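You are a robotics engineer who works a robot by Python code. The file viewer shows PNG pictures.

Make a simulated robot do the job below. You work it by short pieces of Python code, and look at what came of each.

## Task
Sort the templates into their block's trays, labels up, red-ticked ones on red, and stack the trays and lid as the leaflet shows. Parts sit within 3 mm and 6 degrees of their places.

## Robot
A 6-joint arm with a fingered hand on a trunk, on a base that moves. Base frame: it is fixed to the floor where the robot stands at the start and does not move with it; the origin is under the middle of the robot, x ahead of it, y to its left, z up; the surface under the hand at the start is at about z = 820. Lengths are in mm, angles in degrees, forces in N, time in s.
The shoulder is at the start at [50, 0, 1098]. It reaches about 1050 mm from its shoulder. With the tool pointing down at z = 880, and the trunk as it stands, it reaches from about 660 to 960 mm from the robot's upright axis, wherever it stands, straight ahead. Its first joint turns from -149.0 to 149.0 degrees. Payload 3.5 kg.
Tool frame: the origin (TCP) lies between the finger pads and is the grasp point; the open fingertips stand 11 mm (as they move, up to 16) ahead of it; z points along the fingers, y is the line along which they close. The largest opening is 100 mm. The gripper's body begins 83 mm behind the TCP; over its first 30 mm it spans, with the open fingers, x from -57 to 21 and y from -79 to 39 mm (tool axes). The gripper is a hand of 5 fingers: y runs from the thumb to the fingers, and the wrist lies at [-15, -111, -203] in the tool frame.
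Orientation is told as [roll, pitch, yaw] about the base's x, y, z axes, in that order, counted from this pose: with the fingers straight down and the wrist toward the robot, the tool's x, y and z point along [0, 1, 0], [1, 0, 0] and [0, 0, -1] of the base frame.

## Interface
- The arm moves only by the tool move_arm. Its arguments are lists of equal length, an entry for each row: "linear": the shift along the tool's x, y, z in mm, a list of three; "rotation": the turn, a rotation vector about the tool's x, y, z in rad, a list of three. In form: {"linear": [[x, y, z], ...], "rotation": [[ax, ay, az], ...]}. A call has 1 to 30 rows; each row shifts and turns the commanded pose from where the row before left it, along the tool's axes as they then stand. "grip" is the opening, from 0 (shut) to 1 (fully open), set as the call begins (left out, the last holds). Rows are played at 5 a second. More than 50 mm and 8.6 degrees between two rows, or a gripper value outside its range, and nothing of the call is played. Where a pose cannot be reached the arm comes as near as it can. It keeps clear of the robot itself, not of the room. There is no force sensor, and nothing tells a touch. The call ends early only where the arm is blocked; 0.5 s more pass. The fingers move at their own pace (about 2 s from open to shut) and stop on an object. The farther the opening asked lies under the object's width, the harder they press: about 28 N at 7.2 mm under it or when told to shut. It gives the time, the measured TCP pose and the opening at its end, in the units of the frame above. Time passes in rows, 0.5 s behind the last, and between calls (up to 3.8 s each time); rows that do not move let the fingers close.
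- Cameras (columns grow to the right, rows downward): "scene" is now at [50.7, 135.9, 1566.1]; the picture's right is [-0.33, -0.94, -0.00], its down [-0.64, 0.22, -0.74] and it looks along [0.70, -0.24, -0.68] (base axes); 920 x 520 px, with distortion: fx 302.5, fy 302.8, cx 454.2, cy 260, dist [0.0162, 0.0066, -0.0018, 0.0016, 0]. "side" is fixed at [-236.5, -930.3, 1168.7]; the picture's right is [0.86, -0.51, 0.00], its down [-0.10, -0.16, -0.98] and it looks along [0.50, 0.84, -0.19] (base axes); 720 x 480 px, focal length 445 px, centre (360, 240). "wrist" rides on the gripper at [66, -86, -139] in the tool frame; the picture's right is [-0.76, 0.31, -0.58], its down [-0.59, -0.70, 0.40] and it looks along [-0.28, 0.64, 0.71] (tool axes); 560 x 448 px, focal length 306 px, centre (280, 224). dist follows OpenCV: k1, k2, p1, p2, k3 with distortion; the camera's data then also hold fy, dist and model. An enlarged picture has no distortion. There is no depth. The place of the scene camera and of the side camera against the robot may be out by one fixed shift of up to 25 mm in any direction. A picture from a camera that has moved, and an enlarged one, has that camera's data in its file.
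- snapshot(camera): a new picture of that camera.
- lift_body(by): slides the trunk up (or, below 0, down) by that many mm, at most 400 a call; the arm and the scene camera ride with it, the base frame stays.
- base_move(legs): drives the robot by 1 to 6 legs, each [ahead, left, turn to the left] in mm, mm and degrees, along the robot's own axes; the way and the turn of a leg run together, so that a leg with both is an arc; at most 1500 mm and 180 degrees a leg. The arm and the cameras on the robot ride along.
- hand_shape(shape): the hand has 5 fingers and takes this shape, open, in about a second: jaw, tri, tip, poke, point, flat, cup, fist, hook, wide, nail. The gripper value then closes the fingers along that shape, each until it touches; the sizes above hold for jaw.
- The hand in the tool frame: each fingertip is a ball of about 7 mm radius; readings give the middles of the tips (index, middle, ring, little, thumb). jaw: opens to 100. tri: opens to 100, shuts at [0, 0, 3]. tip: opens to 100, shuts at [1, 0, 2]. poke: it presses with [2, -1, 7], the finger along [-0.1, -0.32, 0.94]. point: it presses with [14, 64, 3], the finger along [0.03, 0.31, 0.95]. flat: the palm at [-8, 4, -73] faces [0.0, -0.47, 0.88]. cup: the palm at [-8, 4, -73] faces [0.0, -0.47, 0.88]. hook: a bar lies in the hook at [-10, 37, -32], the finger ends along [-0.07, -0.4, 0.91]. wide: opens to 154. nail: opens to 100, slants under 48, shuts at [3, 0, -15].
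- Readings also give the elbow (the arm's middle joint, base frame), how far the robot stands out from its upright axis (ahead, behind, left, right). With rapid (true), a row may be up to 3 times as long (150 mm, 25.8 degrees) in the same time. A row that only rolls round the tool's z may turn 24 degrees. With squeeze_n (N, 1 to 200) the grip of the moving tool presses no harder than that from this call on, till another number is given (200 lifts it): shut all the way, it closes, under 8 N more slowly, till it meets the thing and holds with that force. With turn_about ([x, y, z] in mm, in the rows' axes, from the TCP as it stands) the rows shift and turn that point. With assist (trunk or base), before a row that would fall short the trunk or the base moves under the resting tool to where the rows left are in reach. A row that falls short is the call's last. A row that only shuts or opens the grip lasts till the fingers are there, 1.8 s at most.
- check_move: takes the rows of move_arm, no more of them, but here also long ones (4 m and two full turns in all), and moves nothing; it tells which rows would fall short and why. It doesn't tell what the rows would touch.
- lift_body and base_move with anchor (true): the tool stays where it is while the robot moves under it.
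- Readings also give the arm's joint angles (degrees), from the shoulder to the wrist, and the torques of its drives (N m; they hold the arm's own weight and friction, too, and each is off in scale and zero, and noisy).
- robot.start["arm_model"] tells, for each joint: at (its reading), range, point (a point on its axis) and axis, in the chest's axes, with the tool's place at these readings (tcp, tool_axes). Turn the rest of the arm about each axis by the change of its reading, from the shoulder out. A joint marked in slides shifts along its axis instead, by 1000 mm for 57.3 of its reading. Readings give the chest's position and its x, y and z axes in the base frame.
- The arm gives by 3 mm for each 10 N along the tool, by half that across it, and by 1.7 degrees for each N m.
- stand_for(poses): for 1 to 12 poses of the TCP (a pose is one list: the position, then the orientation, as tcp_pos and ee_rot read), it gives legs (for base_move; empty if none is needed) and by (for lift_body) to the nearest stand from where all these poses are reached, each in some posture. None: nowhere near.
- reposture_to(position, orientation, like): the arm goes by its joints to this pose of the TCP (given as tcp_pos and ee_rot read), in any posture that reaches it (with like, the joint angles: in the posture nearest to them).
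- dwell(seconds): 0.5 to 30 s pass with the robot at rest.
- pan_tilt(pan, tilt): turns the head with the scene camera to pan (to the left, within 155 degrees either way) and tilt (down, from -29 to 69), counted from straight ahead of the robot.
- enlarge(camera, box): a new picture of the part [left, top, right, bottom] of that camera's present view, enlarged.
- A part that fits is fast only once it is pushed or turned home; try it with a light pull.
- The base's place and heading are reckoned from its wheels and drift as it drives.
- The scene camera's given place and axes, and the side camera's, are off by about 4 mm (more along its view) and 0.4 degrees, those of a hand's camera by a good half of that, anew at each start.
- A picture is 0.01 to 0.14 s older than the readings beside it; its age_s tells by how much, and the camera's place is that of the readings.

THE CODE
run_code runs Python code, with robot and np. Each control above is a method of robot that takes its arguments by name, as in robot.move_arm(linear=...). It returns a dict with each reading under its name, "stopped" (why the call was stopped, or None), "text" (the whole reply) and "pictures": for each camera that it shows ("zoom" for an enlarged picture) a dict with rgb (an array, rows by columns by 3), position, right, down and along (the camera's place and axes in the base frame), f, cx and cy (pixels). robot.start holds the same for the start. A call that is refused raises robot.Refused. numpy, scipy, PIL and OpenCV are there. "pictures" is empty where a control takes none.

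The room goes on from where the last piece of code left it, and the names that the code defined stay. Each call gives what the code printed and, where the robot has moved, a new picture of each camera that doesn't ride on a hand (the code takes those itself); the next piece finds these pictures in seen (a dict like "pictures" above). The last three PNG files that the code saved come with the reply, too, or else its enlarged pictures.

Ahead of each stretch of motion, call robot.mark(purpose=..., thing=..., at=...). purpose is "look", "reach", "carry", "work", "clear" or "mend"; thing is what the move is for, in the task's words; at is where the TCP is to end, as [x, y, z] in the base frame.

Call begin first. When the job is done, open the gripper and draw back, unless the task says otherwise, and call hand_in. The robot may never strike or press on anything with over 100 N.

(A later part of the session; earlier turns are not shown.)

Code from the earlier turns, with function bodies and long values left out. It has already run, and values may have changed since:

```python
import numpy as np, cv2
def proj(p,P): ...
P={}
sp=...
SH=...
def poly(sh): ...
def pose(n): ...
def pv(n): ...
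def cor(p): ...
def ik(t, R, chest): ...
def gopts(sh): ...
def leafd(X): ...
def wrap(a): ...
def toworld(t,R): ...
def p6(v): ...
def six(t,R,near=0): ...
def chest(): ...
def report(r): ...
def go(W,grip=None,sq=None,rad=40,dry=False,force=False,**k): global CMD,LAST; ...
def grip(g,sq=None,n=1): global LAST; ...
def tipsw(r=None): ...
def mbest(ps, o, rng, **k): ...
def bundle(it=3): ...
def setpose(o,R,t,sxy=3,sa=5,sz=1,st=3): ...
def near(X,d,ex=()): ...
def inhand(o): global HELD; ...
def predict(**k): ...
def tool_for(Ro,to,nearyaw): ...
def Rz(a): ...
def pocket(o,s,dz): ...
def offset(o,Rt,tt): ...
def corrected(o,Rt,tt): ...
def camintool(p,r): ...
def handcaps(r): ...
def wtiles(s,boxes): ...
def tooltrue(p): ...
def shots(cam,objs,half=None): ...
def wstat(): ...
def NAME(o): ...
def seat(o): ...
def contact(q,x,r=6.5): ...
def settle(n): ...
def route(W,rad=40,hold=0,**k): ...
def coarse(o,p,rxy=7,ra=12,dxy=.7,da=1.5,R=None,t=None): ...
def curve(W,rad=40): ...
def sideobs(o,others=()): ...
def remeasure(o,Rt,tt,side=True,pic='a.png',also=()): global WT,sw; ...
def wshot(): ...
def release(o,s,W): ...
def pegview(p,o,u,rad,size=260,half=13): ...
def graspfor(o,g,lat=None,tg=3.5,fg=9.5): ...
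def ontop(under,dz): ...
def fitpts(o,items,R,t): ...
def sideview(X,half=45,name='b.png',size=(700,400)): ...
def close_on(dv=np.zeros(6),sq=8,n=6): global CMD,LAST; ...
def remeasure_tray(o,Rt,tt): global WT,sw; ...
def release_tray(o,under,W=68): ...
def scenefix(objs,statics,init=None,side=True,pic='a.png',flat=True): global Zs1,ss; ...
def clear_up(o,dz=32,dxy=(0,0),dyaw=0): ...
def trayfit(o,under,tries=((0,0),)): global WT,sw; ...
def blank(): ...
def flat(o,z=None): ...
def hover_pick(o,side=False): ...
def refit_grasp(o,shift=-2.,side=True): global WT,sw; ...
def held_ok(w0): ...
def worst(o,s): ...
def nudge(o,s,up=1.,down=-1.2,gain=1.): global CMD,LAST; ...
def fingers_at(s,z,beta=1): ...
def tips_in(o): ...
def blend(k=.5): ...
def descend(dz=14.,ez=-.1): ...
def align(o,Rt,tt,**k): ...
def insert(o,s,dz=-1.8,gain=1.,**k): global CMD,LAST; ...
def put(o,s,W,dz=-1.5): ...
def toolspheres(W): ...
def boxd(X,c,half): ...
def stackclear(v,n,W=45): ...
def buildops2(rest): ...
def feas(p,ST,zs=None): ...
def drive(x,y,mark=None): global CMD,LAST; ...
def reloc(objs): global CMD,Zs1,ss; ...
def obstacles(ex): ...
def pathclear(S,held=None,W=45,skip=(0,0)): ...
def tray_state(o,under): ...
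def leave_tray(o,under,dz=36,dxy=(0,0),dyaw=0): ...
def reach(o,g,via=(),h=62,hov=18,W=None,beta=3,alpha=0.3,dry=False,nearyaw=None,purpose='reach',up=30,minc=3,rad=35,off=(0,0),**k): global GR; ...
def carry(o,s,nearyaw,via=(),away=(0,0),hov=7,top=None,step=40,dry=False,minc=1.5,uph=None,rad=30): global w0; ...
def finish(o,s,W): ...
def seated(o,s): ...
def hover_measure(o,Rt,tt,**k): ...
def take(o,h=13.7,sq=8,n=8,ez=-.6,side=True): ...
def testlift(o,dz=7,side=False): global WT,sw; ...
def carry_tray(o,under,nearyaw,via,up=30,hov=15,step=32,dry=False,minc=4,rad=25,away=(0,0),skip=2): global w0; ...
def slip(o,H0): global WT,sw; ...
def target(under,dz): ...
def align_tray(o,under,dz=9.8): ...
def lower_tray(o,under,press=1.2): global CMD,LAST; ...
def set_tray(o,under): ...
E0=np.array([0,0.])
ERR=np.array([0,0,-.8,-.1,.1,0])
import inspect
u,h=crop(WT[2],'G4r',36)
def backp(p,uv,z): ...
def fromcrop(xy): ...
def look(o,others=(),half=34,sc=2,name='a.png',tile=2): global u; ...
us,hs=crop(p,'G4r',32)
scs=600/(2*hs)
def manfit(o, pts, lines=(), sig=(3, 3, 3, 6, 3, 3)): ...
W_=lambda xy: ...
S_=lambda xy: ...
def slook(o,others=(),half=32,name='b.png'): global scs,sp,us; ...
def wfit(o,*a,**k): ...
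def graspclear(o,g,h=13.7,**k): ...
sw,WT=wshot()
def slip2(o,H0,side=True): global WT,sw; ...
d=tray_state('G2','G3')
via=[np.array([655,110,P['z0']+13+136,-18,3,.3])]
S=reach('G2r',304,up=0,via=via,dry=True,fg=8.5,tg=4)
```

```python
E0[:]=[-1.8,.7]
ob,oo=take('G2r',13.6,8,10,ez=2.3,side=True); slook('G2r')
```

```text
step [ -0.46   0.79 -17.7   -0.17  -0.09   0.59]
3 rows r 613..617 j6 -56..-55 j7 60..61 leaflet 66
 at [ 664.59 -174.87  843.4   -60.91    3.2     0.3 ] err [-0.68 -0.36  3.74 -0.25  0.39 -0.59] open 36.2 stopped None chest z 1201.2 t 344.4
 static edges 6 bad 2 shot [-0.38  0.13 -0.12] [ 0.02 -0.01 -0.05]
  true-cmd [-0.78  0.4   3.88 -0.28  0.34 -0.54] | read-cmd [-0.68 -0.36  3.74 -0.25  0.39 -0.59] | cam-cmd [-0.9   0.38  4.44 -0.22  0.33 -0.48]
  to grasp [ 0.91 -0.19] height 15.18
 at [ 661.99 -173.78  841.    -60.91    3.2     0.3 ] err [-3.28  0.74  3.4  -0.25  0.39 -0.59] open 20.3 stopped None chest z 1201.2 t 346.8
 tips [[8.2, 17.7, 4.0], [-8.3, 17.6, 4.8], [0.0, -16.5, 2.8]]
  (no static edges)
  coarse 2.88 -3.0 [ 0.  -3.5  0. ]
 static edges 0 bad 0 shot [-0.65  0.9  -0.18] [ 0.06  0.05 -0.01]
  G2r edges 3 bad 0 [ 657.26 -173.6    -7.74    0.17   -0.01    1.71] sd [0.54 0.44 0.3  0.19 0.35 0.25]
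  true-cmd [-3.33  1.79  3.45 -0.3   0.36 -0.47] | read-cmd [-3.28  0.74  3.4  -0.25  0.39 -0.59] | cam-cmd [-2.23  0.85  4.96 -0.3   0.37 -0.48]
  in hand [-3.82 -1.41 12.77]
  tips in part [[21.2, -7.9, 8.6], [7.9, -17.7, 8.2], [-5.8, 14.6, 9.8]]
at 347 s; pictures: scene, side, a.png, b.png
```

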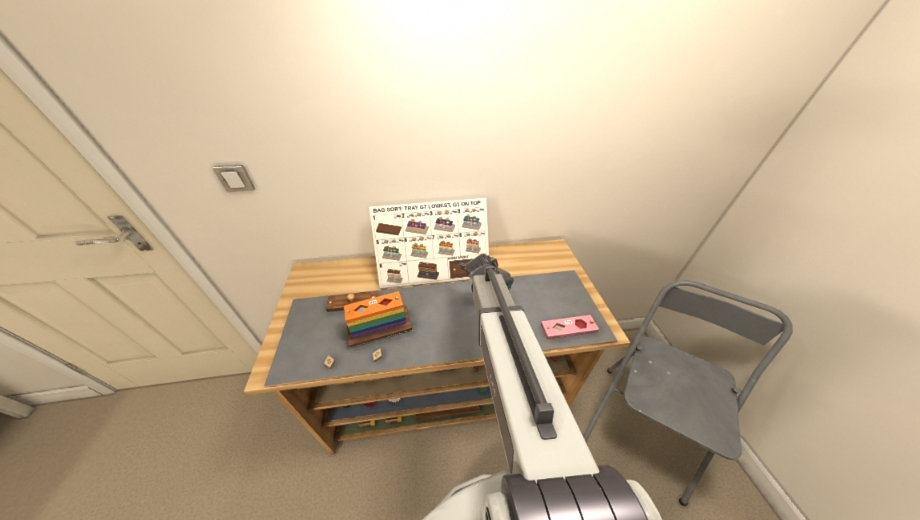

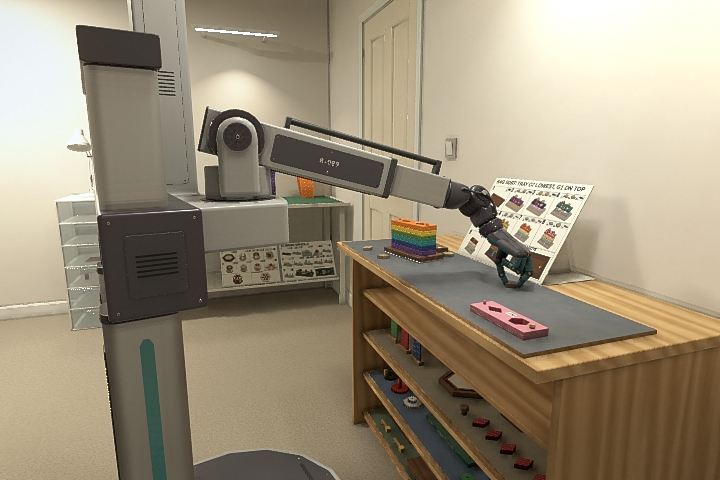

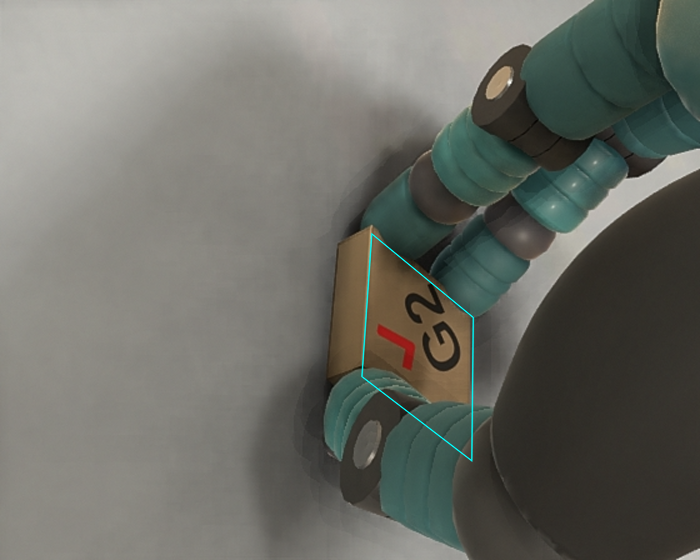

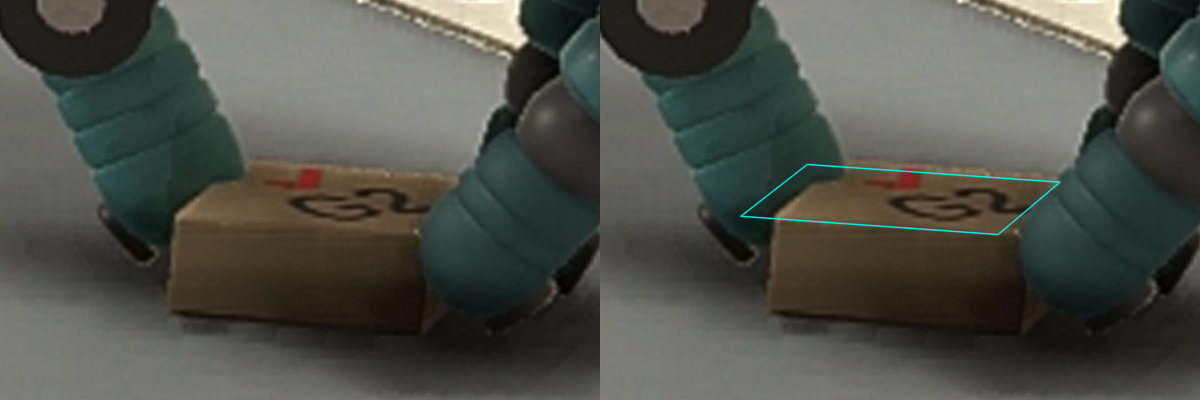

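```python
o='G2r'; q=poly(SH[o]); R,t=pose(o)
for k,p_ in (('side',sp),('wrist',WT[2])):
    uv=proj(cor(p_),np.c_[q,np.full(4,11)]@R.T+t); print(k,(((uv-us)*scs+[299.5,199.5]) if k=='side' else uv*1.25).round(0).tolist())
S_=lambda xy:(np.array(xy,float)-[299.5,199.5])/scs+us
pts=[(sp,S_((176,217)),(*q[2],11),1),(sp,S_((170,313)),(*q[2],0),1),(sp,S_((419,232)),(*q[3],11),.7),(sp,S_((421,332)),(*q[3],0),1),(WT[2],np.array([371,227])/1.25,(*q[0],11),.7),(WT[2],np.array([337,244])/1.25,(*q[0],0),.7)]
R,t=manfit(o,pts); setpose(o,R,t,.5,1,.3,1); f=sideobs(o); ob,oo=wfit(o,tiles=WT,rngs=(1,.8),extra_obs=f,pic=None); inhand(o); print(tips_in(o).round(1)); look(o); slook(o)
```

```text
side [[460.0, 182.0], [207.0, 164.0], [141.0, 216.0], [398.0, 234.0]]
wrist [[372.0, 234.0], [362.0, 377.0], [472.0, 461.0], [473.0, 317.0]]
  manfit [ 1.12 -1.82  0.72  4.83  0.41  0.12] res [-0.2 -0.3 -0.9  0.9  1.8 -0.4 -0.3 -0.3 -0.1 -0.4  0.1  0.4  0.4 -0.6  0.2  0.8  0.1  0. ]
 static edges 0 bad 0 shot [ 0.41 -0.53 -0.65] [-0.03 -0.01  0.08]
  G2r edges 4 bad 0 [ 658.41 -175.93   -6.51    0.44   -0.01    0.69] sd [0.33 0.29 0.34 0.13 0.34 0.28]
  in hand [-4.09 -0.18 14.21]
[[ 20.8  -7.1   9.6]
 [  7.3 -16.6   9.6]
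 [ -5.8  15.9  11.2]]
at 347 s; pictures: a.png, b.png
```

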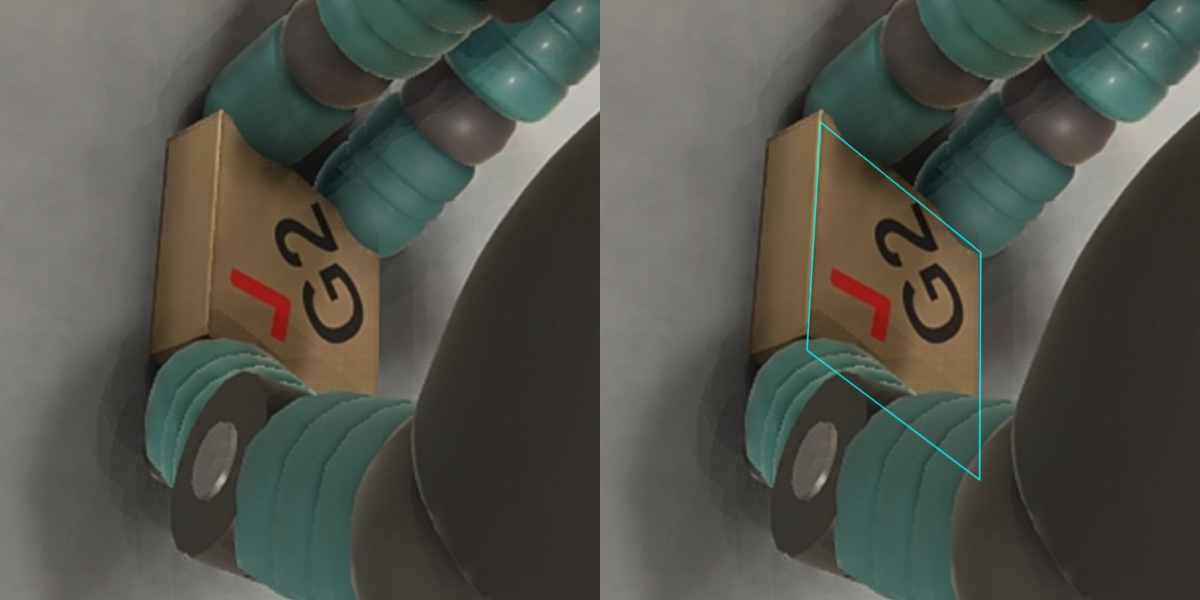

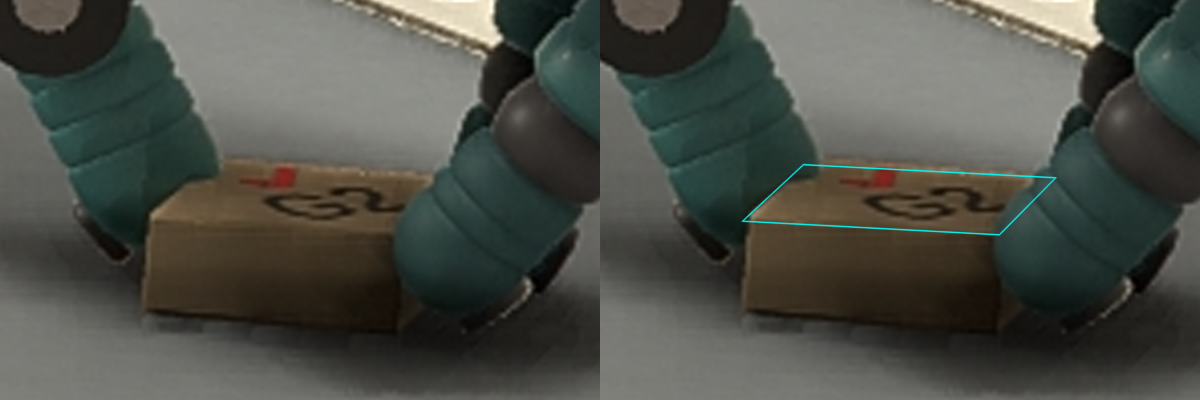

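```python
W_=lambda xy:(np.array(xy,float)-299.5)/2+u; w=WT[2]
pts=[(w,W_((220,110)),(*q[0],11),1),(w,W_((167,141)),(*q[0],0),1)]
lines=[(w,W_((209,335)),(*q[0],11),(*q[1],11),1),(w,W_((152,352)),(*q[0],0),(*q[1],0),1),(w,W_((380,262)),(*q[2],11),(*q[3],11),1),(w,W_((378,390)),(*q[2],11),(*q[3],11),1)]
R,t=manfit(o,pts,lines,sig=(3,3,.7,3,1,1)); setpose(o,R,t,.5,1,.3,1); inhand(o); print(tips_in(o).round(1))
ERR[:3]=[-2.0,1.3,1.0]
via=[np.array([652,100,P['z0']+14+143,8,3,.3])]
ob,oo=carry('G2r',0,34,uph=P['z0']+14+50,via=via,step=36); look(o,['G2']); slook(o,['G2'])
```

```text
manfit [ 0.97 -0.94 -0.25 -0.04  0.47  0.2 ] res [ 0.3  0.8 -0.3 -0.8  0.3  0.5 -0.1  0.9  0.3 -0.3 -0.4 -0.   0.5  0.2]
  in hand [-3.69  1.12 14.42]
[[ 19.7  -6.2  10. ]
 [  6.2 -15.7  10. ]
 [ -6.9  16.9  11.3]]
16 rows r 515..613 j6 -58..-50 j7 -36..60 leaflet 72
  least clearance 6.0 to G2 at row 15 [82, 96, 105, 116, 127, 136, 132, 106, 77, 49, 26, 18, 17, 12, 5]
  end [658.15 209.5  963.71  36.75   2.59  -0.49]
16 rows r 515..613 j6 -58..-50 j7 -36..60 leaflet 72
 at [656.16 213.01 962.4   36.69   3.    -0.5 ] err [-1.99  3.52 -1.31 -0.06  0.41 -0.01] open 20.4 stopped None chest z 1203.3 t 350.7
 static edges 37 bad 6 shot [-0.1   0.4   0.06] [-0.07 -0.09  0.04]
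  coarse 3.97 0.0 [ 0.  -0.5  0. ]
 static edges 37 bad 3 shot [-0.14  0.34 -0.  ] [-0.06 -0.11  0.06]
  G2r edges 3 bad 0 [658.28 210.42  90.79 121.83  -0.2    0.89] sd [0.16 0.13 0.37 0.12 0.41 0.37]
  true-cmd [-2.33  3.79 -0.38 -0.05  0.57 -0.1 ] | read-cmd [-1.99  3.52 -1.31 -0.06  0.41 -0.01] | cam-cmd [-2.94  4.5   0.45 -0.13  0.56 -0.01]
  off [-1.47  2.38 -0.3 ] rot [-0.2   0.89 -0.17] worst corner xy 2.84 z -0.53 -0.07
  in hand [-3.04  0.12 13.33]
at 351 s; pictures: scene, side, a.png, b.png
```

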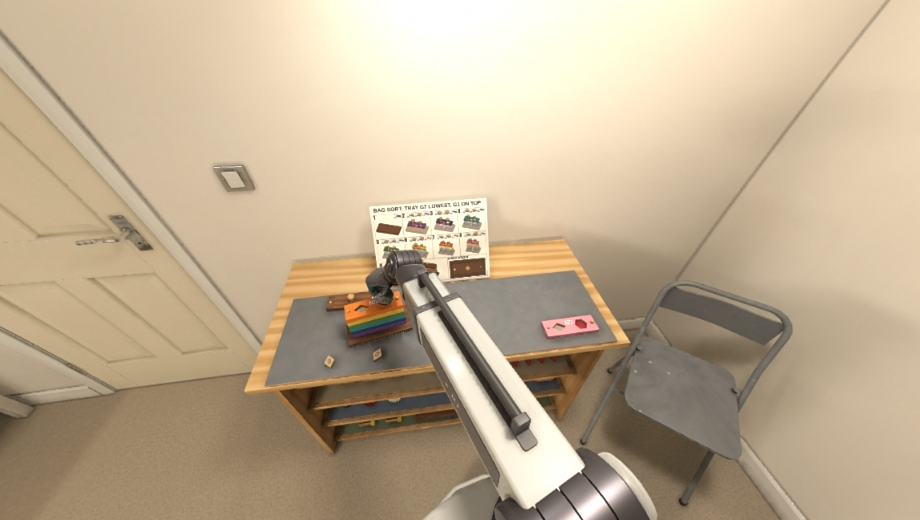

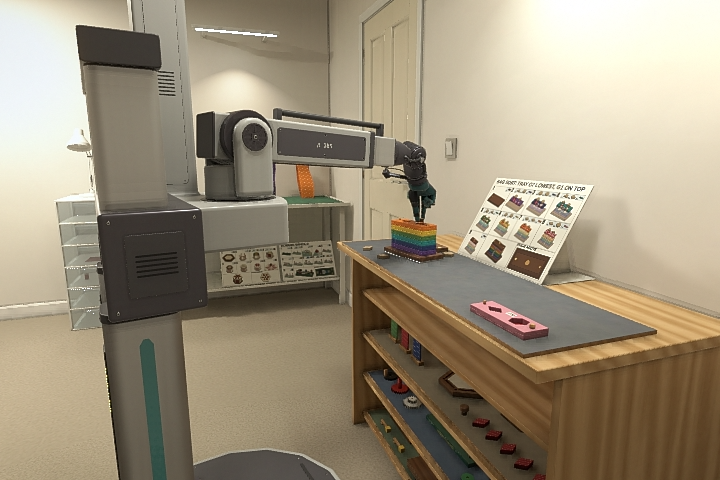

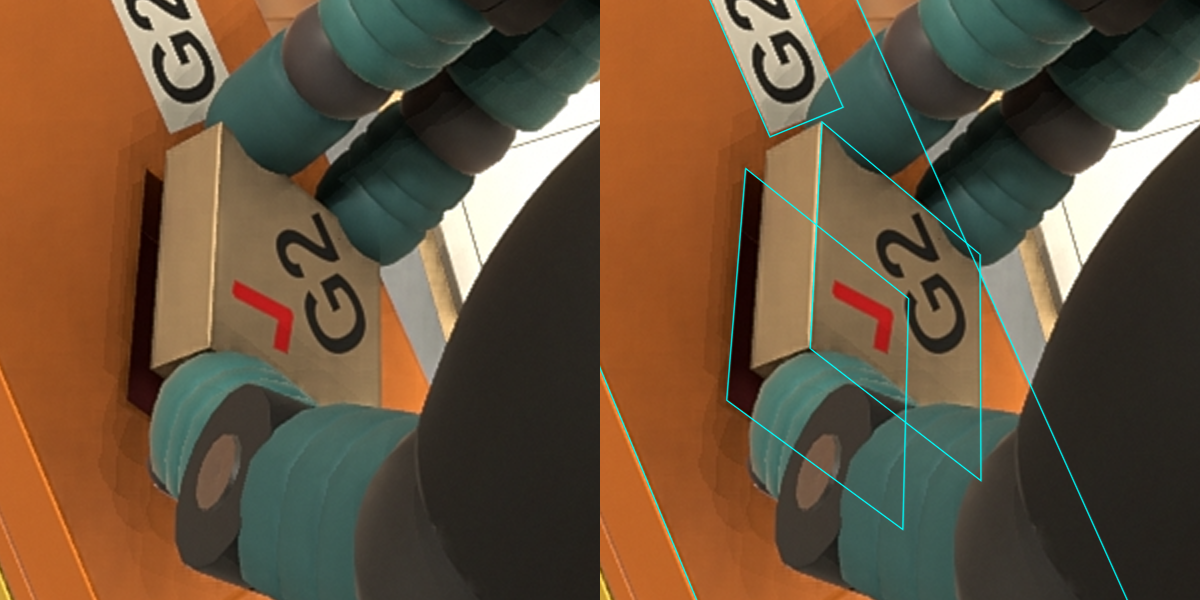

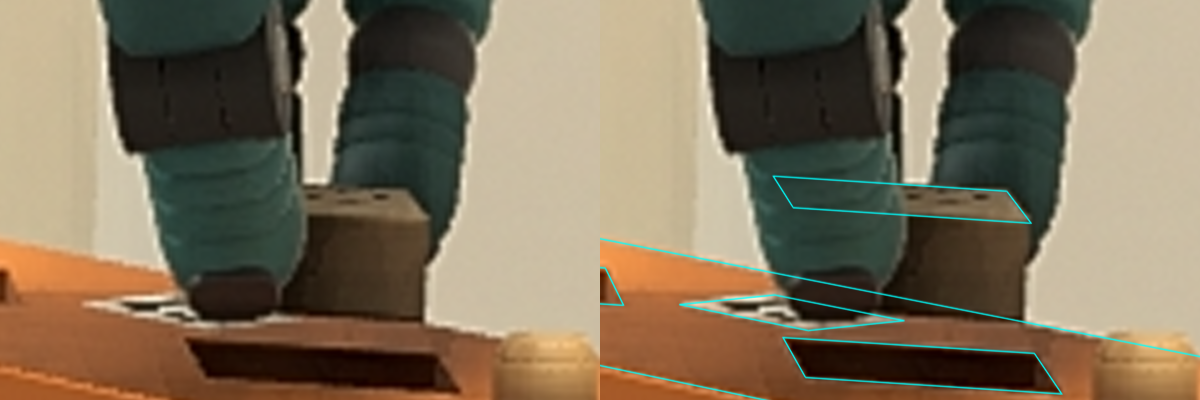

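```python
E0[:]=[-2.1,2.2]; o,s='G2r',0
Rt,tt=pocket(o,s,1.0); ob,oo=align(o,Rt,tt,pic=None); print('margin',worst(o,s)); look(o,['G2']); slook(o,['G2'])
```

```text
step [ 1.17 -1.8  -5.73  0.18  0.37 -0.83]
1 rows r 547..547 j6 -51..-51 j7 -38..-38 leaflet 194
 at [656.47 210.41 957.1   36.69   3.3   -1.1 ] err [-2.85  2.72 -0.88 -0.23  0.34  0.22] open 20.4 stopped None chest z 1203.3 t 351.5
 static edges 33 bad 5 shot [-0.07  0.28  0.02] [-0.09 -0.09  0.01]
 static edges 33 bad 3 shot [-0.07  0.25  0.02] [-0.08 -0.09  0.01]
  G2r edges 4 bad 0 [659.71 208.46  91.05 116.62   0.07  -0.02] sd [0.18 0.1  0.37 0.16 0.44 0.34]
  true-cmd [-2.21  3.58  0.02 -0.23  0.39  0.03] | read-cmd [-2.85  2.72 -0.88 -0.23  0.34  0.22] | cam-cmd [-1.92  4.59  0.78 -0.28  0.36  0.06]
  off [-0.04  0.42  0.49] rot [ 0.07 -0.02  0.08] worst corner xy 0.45 z 0.47 0.52
  in hand [-3.05  0.11 13.23]
margin 0.7077877827965564
at 351 s; pictures: scene, side, a.png, b.png
```

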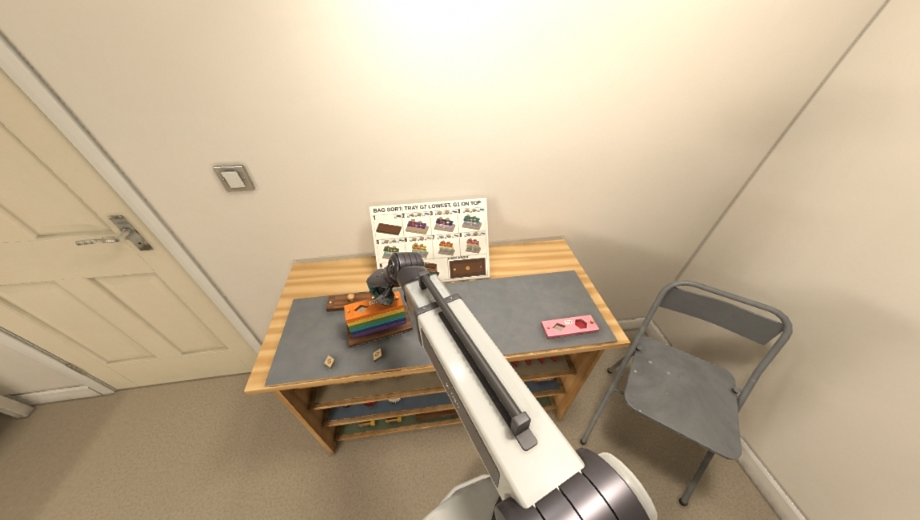

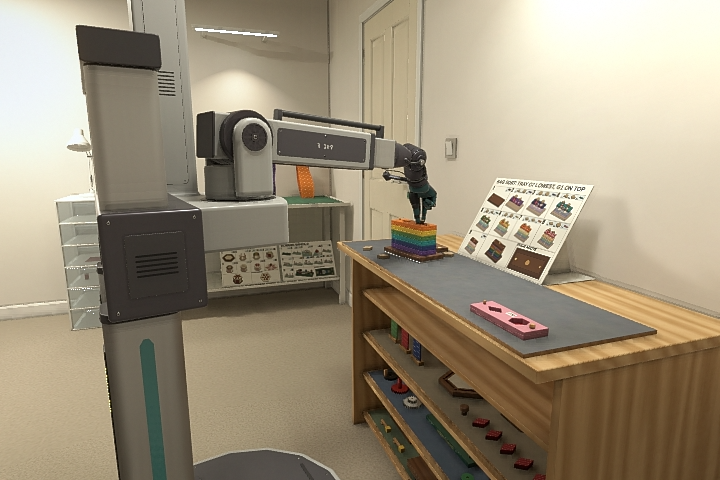

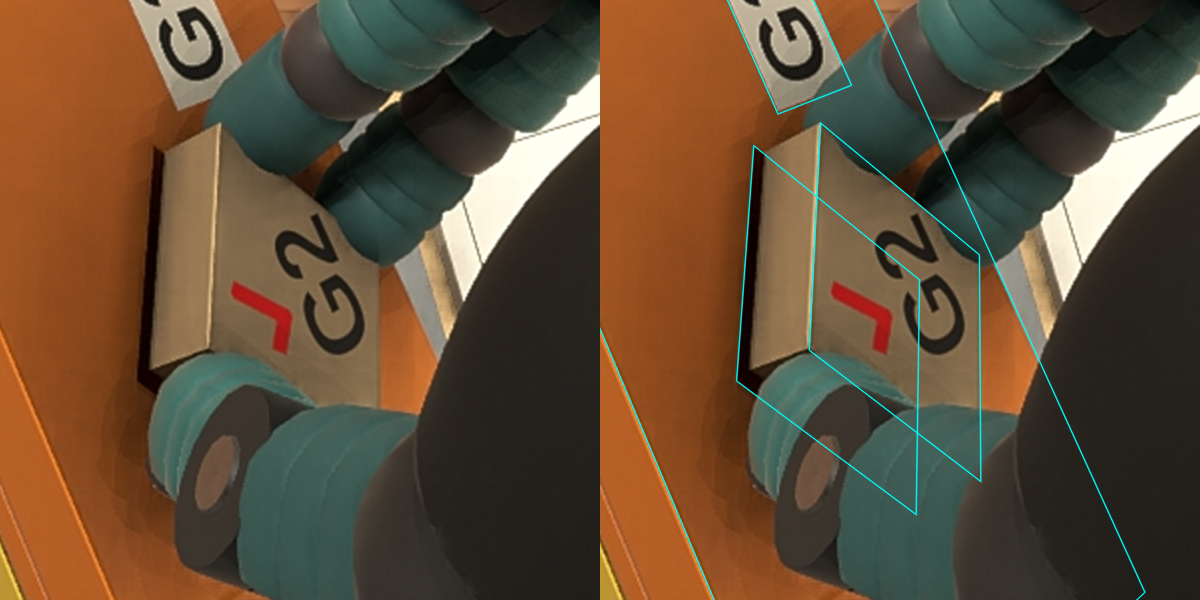

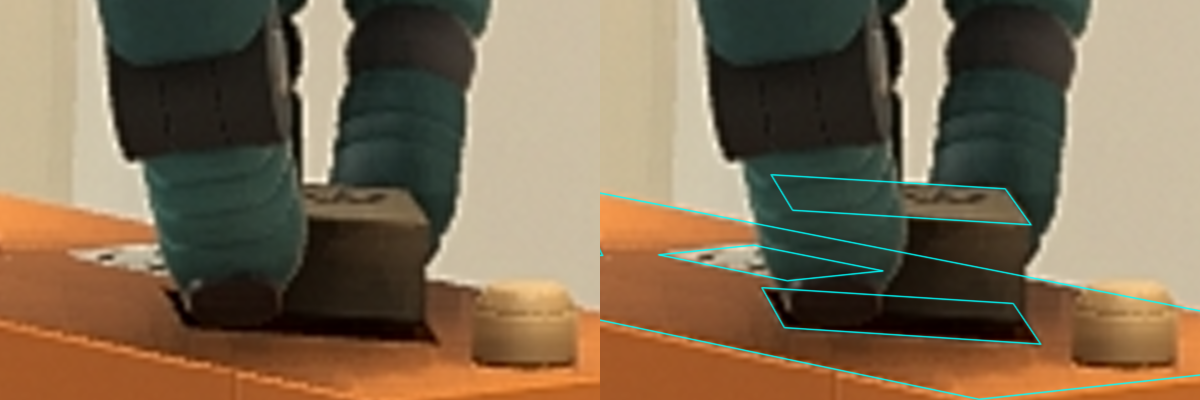

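```python
E0[:]=[-2.2,3.3]
r=put('G2r',0,37,dz=-1.4)
```

```text
step [ 0.04 -0.32 -2.89 -0.08 -0.    0.  ]
 at [657.97 210.02 956.3   36.69   3.3   -1.1 ] err [-1.4   2.64  1.21 -0.15  0.34  0.22] open 20.5 stopped None chest z 1203.4 t 352.0
 static edges 33 bad 4 shot [-1.04 -0.32  0.11] [-0.09 -0.03  0.01]
 static edges 33 bad 3 shot [-0.99 -0.31  0.17] [-0.09 -0.02  0.  ]
  G2r edges 4 bad 0 [660.59 207.66  91.2  115.19   0.01  -0.1 ] sd [0.17 0.1  0.37 0.15 0.44 0.33]
  true-cmd [-1.38  3.13  1.42 -0.16  0.36  0.05] | read-cmd [-1.4   2.64  1.21 -0.15  0.34  0.22] | cam-cmd [-0.65  1.76  2.67 -0.26  0.4   0.02]
  off [ 0.84 -0.37  0.07] rot [ 0.01 -0.1   0.24] worst corner xy 1.0 z 0.04 0.09
  in hand [-3.08  0.11 13.16]
  margin to the pocket wall 0.02
NOT RELEASED
at 352 s; pictures: scene, side, a.png
```

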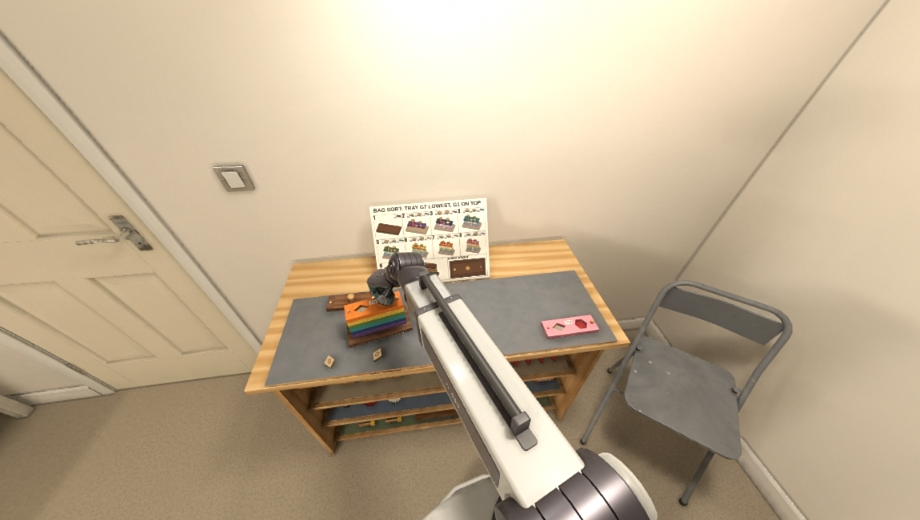

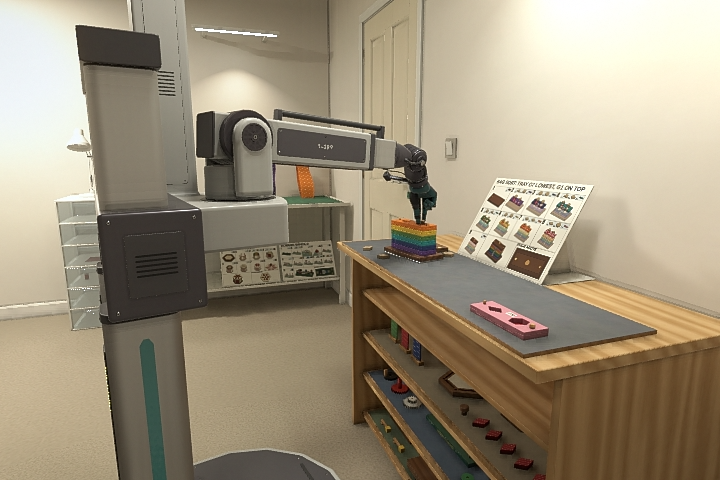

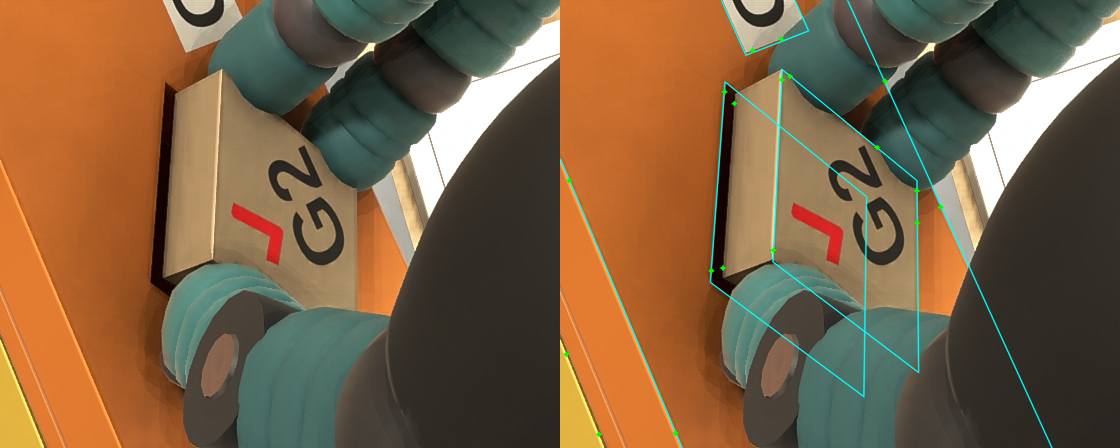

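```python
m=nudge('G2r',0,up=1.0,down=-1.0,gain=.8)
z=pose('G2r')[1][2]-pocket('G2r',0,0)[1][2]
if m>0.1 or (m>-.3 and z<-.6): release('G2r',0,37)
else: print('NOT RELEASED')
```

```text
step [-0.66  0.31  0.   -0.24  0.   -0.  ]
 at [657.57 209.12 956.4   36.69   3.3   -1.1 ] err [-1.13  1.44  1.31  0.09  0.34  0.22] open 20.5 stopped None chest z 1203.3 t 352.8
 static edges 33 bad 5 shot [-0.75 -0.3  -0.39] [-0.1  -0.07 -0.01]
 static edges 33 bad 3 shot [-0.76 -0.32 -0.4 ] [-0.09 -0.07 -0.02]
  G2r edges 4 bad 0 [659.71 207.55  91.45 115.18  -0.07  -0.03] sd [0.17 0.1  0.37 0.15 0.44 0.32]
  true-cmd [-1.67  2.82  1.46  0.07  0.39  0.07] | read-cmd [-1.13  1.44  1.31  0.09  0.34  0.22] | cam-cmd [-1.19  2.78  1.4   0.03  0.41  0.14]
  off [-0.04 -0.49  0.06] rot [-0.07 -0.03  0.49] worst corner xy 0.61 z 0.03 0.08
  in hand [-3.2   0.1  13.23]
  margin to the pocket wall 0.62
 at [657.97 209.22 956.2   36.69   3.3   -1.  ] err [-0.73  1.54  1.11  0.09  0.34  0.32] open 38.9 stopped None chest z 1203.3 t 354.5
 tips [[8.6, 26.5, 4.1], [-8.7, 26.2, 4.1], [0.0, -28.9, 2.1]]
 static edges 37 bad 4 shot [-0.31 -0.65 -0.23] [-0.06  0.03  0.05]
  G2r edges 4 bad 0 [658.65 208.19  89.84 103.44  -0.16   0.62] sd [0.14 0.12 0.3  0.12 0.36 0.28]
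  true-cmd [-1.02  3.11  1.35  0.15  0.37  0.26] | read-cmd [-0.73  1.54  1.11  0.09  0.34  0.32] | cam-cmd [-0.84  2.9   1.18  0.04  0.4   0.21]
  off [-0.4   0.4   0.32] rot [-0.17  0.62 -0.77] worst corner xy 0.8 z 0.16 0.47
at 354 s; pictures: scene, side, a.png
```

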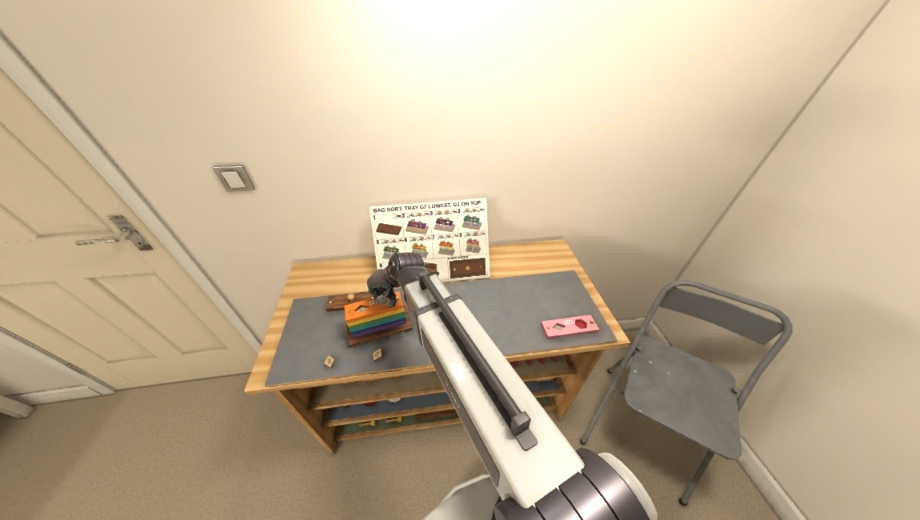

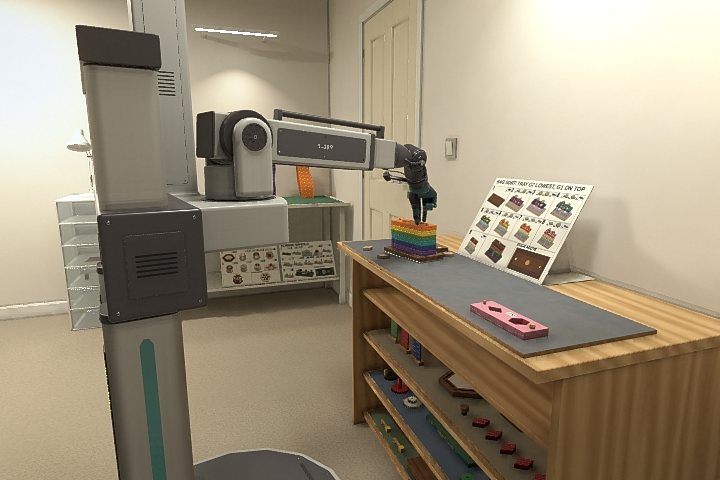

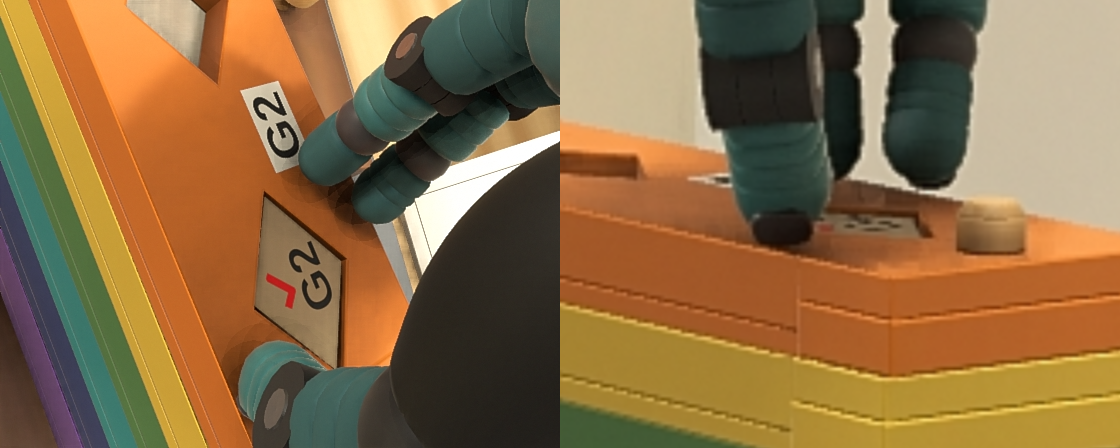

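```python
seated('G2r',0)
for g in (56,304): graspclear('G2w',g)
def joints(v):
    try: return np.round(ik(v),0)
    except Exception as e: return repr(e)
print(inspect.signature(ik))
for o_,gs in (('G1w',(56,124,236,304)),('G1r',(30,90,150,210,270,330))):
    for g in gs:
        c,yaw,W=graspfor(o_,g,tg=4,fg=8); v=np.r_[c,P['z0']+13.5,yaw,3,.3]; TS=toolspheres(W); t,R=p6(v); X=t+TS[:,:3]@R.T
        lidc=min([(boxd((X-cc)@Ro,0,half)-TS[:,3]).min() for n,Ro,cc,half in obstacles([o_]) if n.startswith('lid') or 'knob' in n])
        print(o_,g,'yaw %.0f'%yaw,'stack %.1f'%stackclear(v,7,W),'leaf %.0f'%(leafd(X)-TS[:,3]).min(),'lid %.0f'%lidc)
print(pv('G1r'),pv('G1w'),pv('lid'),pv('G1'))
```

```text
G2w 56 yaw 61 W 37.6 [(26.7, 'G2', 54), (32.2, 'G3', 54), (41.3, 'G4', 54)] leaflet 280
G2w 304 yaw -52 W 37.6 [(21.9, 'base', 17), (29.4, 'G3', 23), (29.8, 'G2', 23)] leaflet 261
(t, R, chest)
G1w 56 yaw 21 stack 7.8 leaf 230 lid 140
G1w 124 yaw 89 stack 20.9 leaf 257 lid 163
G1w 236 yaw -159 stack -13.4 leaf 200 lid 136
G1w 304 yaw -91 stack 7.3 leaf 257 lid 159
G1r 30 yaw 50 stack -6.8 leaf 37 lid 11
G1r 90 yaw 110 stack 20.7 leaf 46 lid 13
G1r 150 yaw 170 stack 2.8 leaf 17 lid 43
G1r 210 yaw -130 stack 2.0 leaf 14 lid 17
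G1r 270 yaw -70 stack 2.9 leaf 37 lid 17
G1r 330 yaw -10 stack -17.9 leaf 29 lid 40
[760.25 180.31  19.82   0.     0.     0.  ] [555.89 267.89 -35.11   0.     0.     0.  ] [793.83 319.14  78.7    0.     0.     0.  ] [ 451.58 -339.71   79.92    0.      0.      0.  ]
at 354 s; pictures: none, as the robot has not moved
```

```python
ERR[:3]=[-1.3,2.2,0]; E0[:]=[-1.2,2.0]
via=[np.array([598,365,P['z0']+13+138,54,3,.3])]
S=reach('G2w',56,up=25,via=via,dry=True,fg=8.5,tg=4,h=70); print(np.round(S,0)[:,:4].tolist())
```

```text
grasp [585.14 406.36] 60.52055421431305 opening 37.1
9 rows r 542..581 j6 -55..-46 j7 -49..-37 leaflet 203
  least clearance 9.6 to G2w at row 8 [25, 19, 23, 44, 50, 42, 23, 9]
[[658.0, 210.0, 973.0, 37.0], [645.0, 244.0, 980.0, 41.0], [630.0, 283.0, 980.0, 45.0], [614.0, 323.0, 980.0, 49.0], [600.0, 361.0, 972.0, 54.0], [591.0, 387.0, 941.0, 58.0], [587.0, 402.0, 902.0, 60.0], [586.0, 404.0, 873.0, 61.0], [586.0, 404.0, 858.0, 61.0]]
at 354 s; pictures: none, as the robot has not moved
```

```python
r=reach('G2w',56,up=25,via=via,fg=8.5,tg=4,h=70); ob=hover_pick('G2w',side=True)
```

```text
grasp [585.14 406.36] 60.52055421431305 opening 37.1
9 rows r 542..581 j6 -55..-46 j7 -49..-37 leaflet 203
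  least clearance 9.6 to G2w at row 8 [25, 19, 23, 44, 50, 42, 23, 9]
9 rows r 542..581 j6 -55..-46 j7 -49..-37 leaflet 203
 at [583.15 406.2  859.2   60.39   3.3    0.7 ] err [-3.29  2.03  0.84 -0.23  0.4   0.4 ] open 37.5 stopped None chest z 1203.3 t 357.7
 static edges 9 bad 0 shot [-0.56  0.15 -0.92] [ 0.02  0.03 -0.02]
  G2w edges 5 bad 0 [580.12 405.41   4.48   0.     0.     0.  ] sd [0.16 0.13 0.14 0.   0.   0.  ]
  true-cmd [-4.71  1.83  1.13 -0.28  0.37  0.37] | read-cmd [-3.29  2.03  0.84 -0.23  0.4   0.4 ] | cam-cmd [-4.09  2.64  1.06 -0.29  0.39  0.29]
at 358 s; pictures: scene, side, a.png
```

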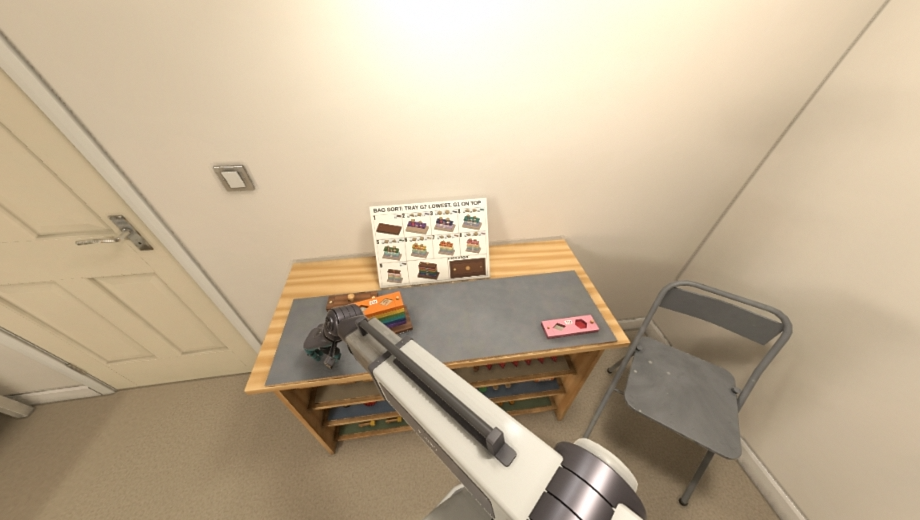

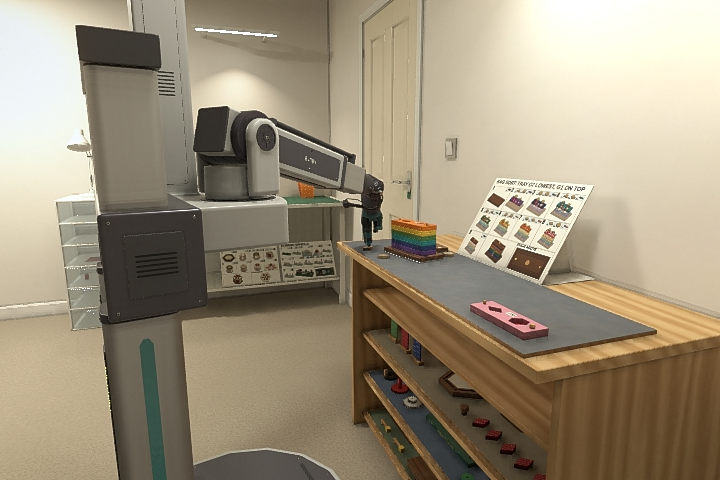

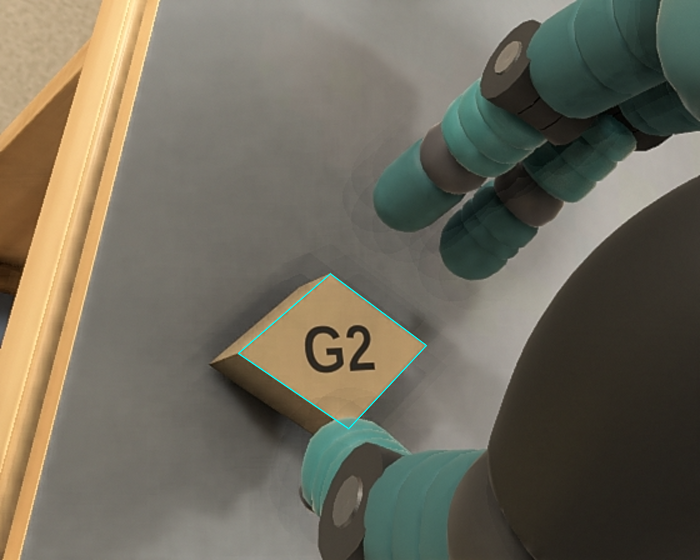

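```python
E0[:]=[-3.2,1.9]
ob,oo=take('G2w',13.5,8,10,ez=1.0,side=False); look('G2w')
```

```text
step [  1.96   0.08 -17.5    0.16  -0.27  -0.37]
3 rows r 582..587 j6 -46..-45 j7 -50..-49 leaflet 265
 at [585.85 405.2  841.    60.89   3.2    0.1 ] err [-2.54  0.95  0.14  0.11  0.57  0.17] open 37.6 stopped None chest z 1203.3 t 358.8
 static edges 13 bad 0 shot [-0.66 -0.45 -1.12] [ 0.1  -0.01  0.  ]
  true-cmd [-3.99  0.8   0.89  0.07  0.65  0.26] | read-cmd [-2.54  0.95  0.14  0.11  0.57  0.17] | cam-cmd [-3.    1.18  0.64  0.15  0.66  0.22]
  to grasp [-0.34 -1.08] height 13.39
 at [585.85 405.2  841.1   60.89   3.2    0.1 ] err [-2.54  0.95  0.24  0.11  0.57  0.17] open 18.3 stopped None chest z 1203.3 t 361.8
 tips [[8.9, 14.1, 4.0], [-7.7, 14.4, 4.0], [0.2, -20.7, 2.7]]
 static edges 5 bad 0 shot [-0.6  -0.08 -1.02] [ 0.02 -0.03  0.01]
  coarse 4.06 -3.0 [-0.7  1.4  0. ]
 static edges 8 bad 0 shot [-0.59 -0.24 -1.05] [ 0.05 -0.03 -0.01]
  G2w edges 5 bad 2 [579.3  404.93   2.73   0.19  -2.24  -3.3 ] sd [0.32 0.23 0.19 0.28 0.49 0.42]
  true-cmd [-3.83  0.8   0.96  0.07  0.64  0.21] | read-cmd [-2.54  0.95  0.24  0.11  0.57  0.17] | cam-cmd [-3.    1.27  0.73  0.14  0.66  0.22]
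  in hand [ 5.29 -2.63 12.99]
  tips in part [[5.8, 16.0, 9.1], [20.1, 7.5, 8.9], [-5.1, -18.1, 10.2]]
at 362 s; pictures: scene, side, a.png
```

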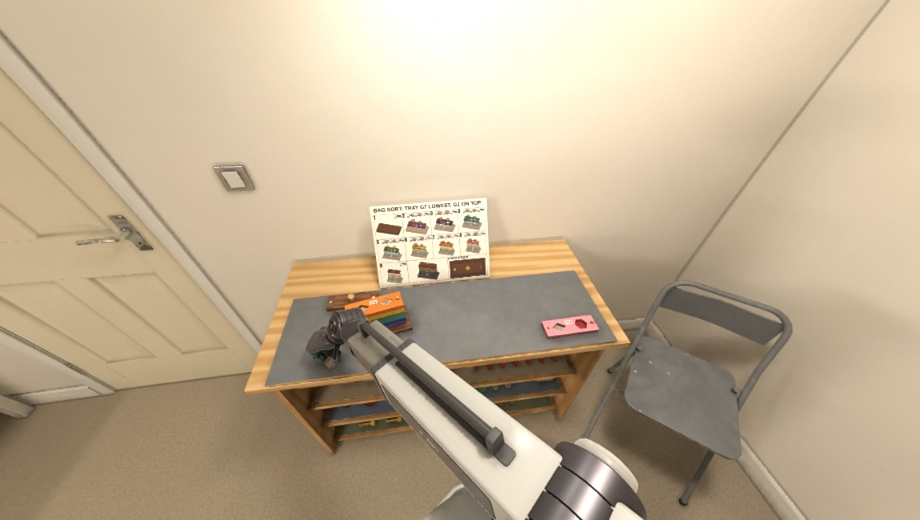

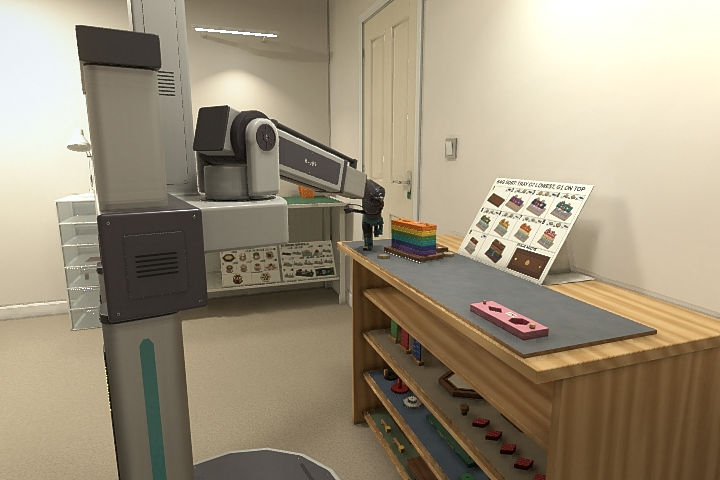

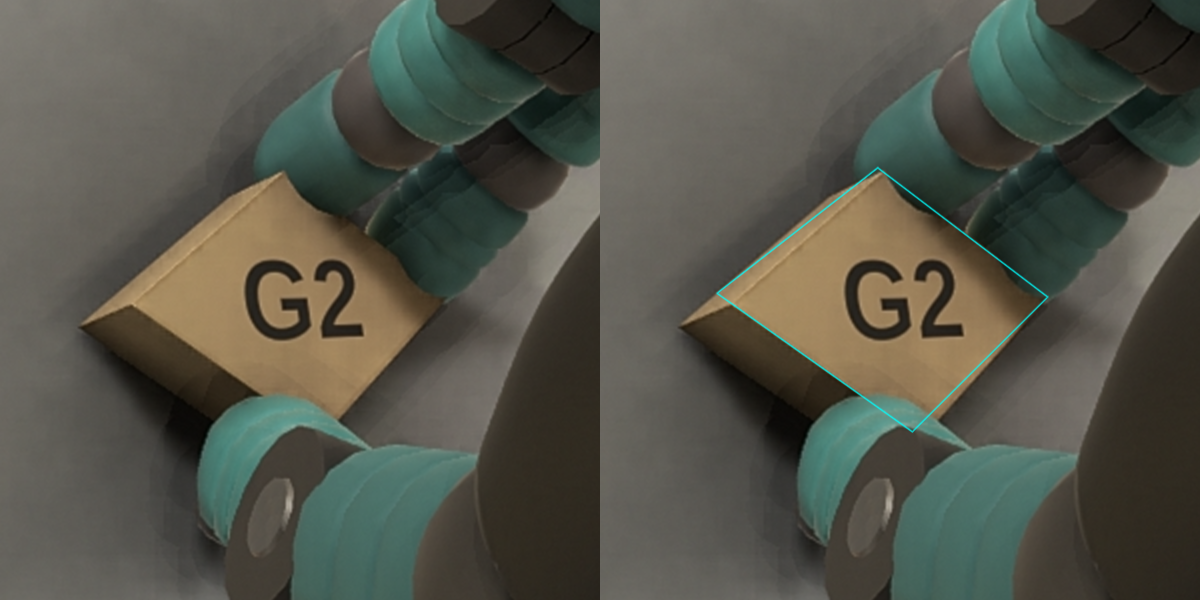

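```python
o='G2w'; w=WT[2]; q=poly(SH[o])
pts=[(w,W_((133,305)),(*q[2],11),1),(w,W_((79,326)),(*q[2],0),1),(w,W_((283,172)),(*q[1],11),1),(w,W_((230,196)),(*q[1],0),.7)]
lines=[(w,W_((442,303)),(*q[0],11),(*q[3],11),1),(w,W_((340,415)),(*q[0],11),(*q[3],11),1),(w,W_((258,394)),(*q[2],11),(*q[3],11),1)]
flat(o,0.); R,t=manfit(o,pts,lines,sig=(3,3,.5,4,1,1)); setpose(o,R,t,.3,.5,.3,.7); inhand(o); print(tips_in(o).round(1)); look(o)
ERR[:3]=[-1.8,1.8,0.3]
via=[np.array([600,370,P['z0']+14+143,35,3,.3])]
S=carry(o,180,-34,uph=P['z0']+14+75,via=via,step=36,dry=True); print(np.round(S,0)[:,:4].tolist())
```

```text
manfit [ 0.57  0.02 -0.14  2.23  0.25  0.01] res [-0.2 -0.2 -0.5  0.3  0.8 -0.2 -0.3  0.3  0.2 -0.4 -0.3  0.2  0.  -0.3  0.6  0.2  0. ]
  in hand [ 4.83 -2.33 13.35]
[[  5.4  16.2   9. ]
 [ 19.3   7.2  10. ]
 [ -7.  -17.4  11. ]]
16 rows r 540..603 j6 -73..-46 j7 -49..66 leaflet 194
  least clearance 6.7 to G2 at row 15 [42, 46, 56, 48, 40, 33, 28, 25, 22, 20, 18, 18, 16, 15, 6]
  end [659.82 275.41 963.79 -33.39   3.31   0.35]
[[588.0, 404.0, 857.0, 61.0], [588.0, 404.0, 889.0, 61.0], [590.0, 399.0, 924.0, 57.0], [594.0, 389.0, 948.0, 49.0], [597.0, 379.0, 967.0, 41.0], [602.0, 368.0, 978.0, 34.0], [608.0, 358.0, 983.0, 26.0], [615.0, 347.0, 985.0, 18.0], [621.0, 336.0, 985.0, 11.0], [628.0, 326.0, 985.0, 3.0], [635.0, 315.0, 984.0, -5.0], [641.0, 305.0, 984.0, -12.0], [648.0, 294.0, 984.0, -20.0], [655.0, 283.0, 982.0, -28.0], [660.0, 276.0, 976.0, -33.0], [660.0, 275.0, 964.0, -33.0]]
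at 362 s; pictures: a.png
```

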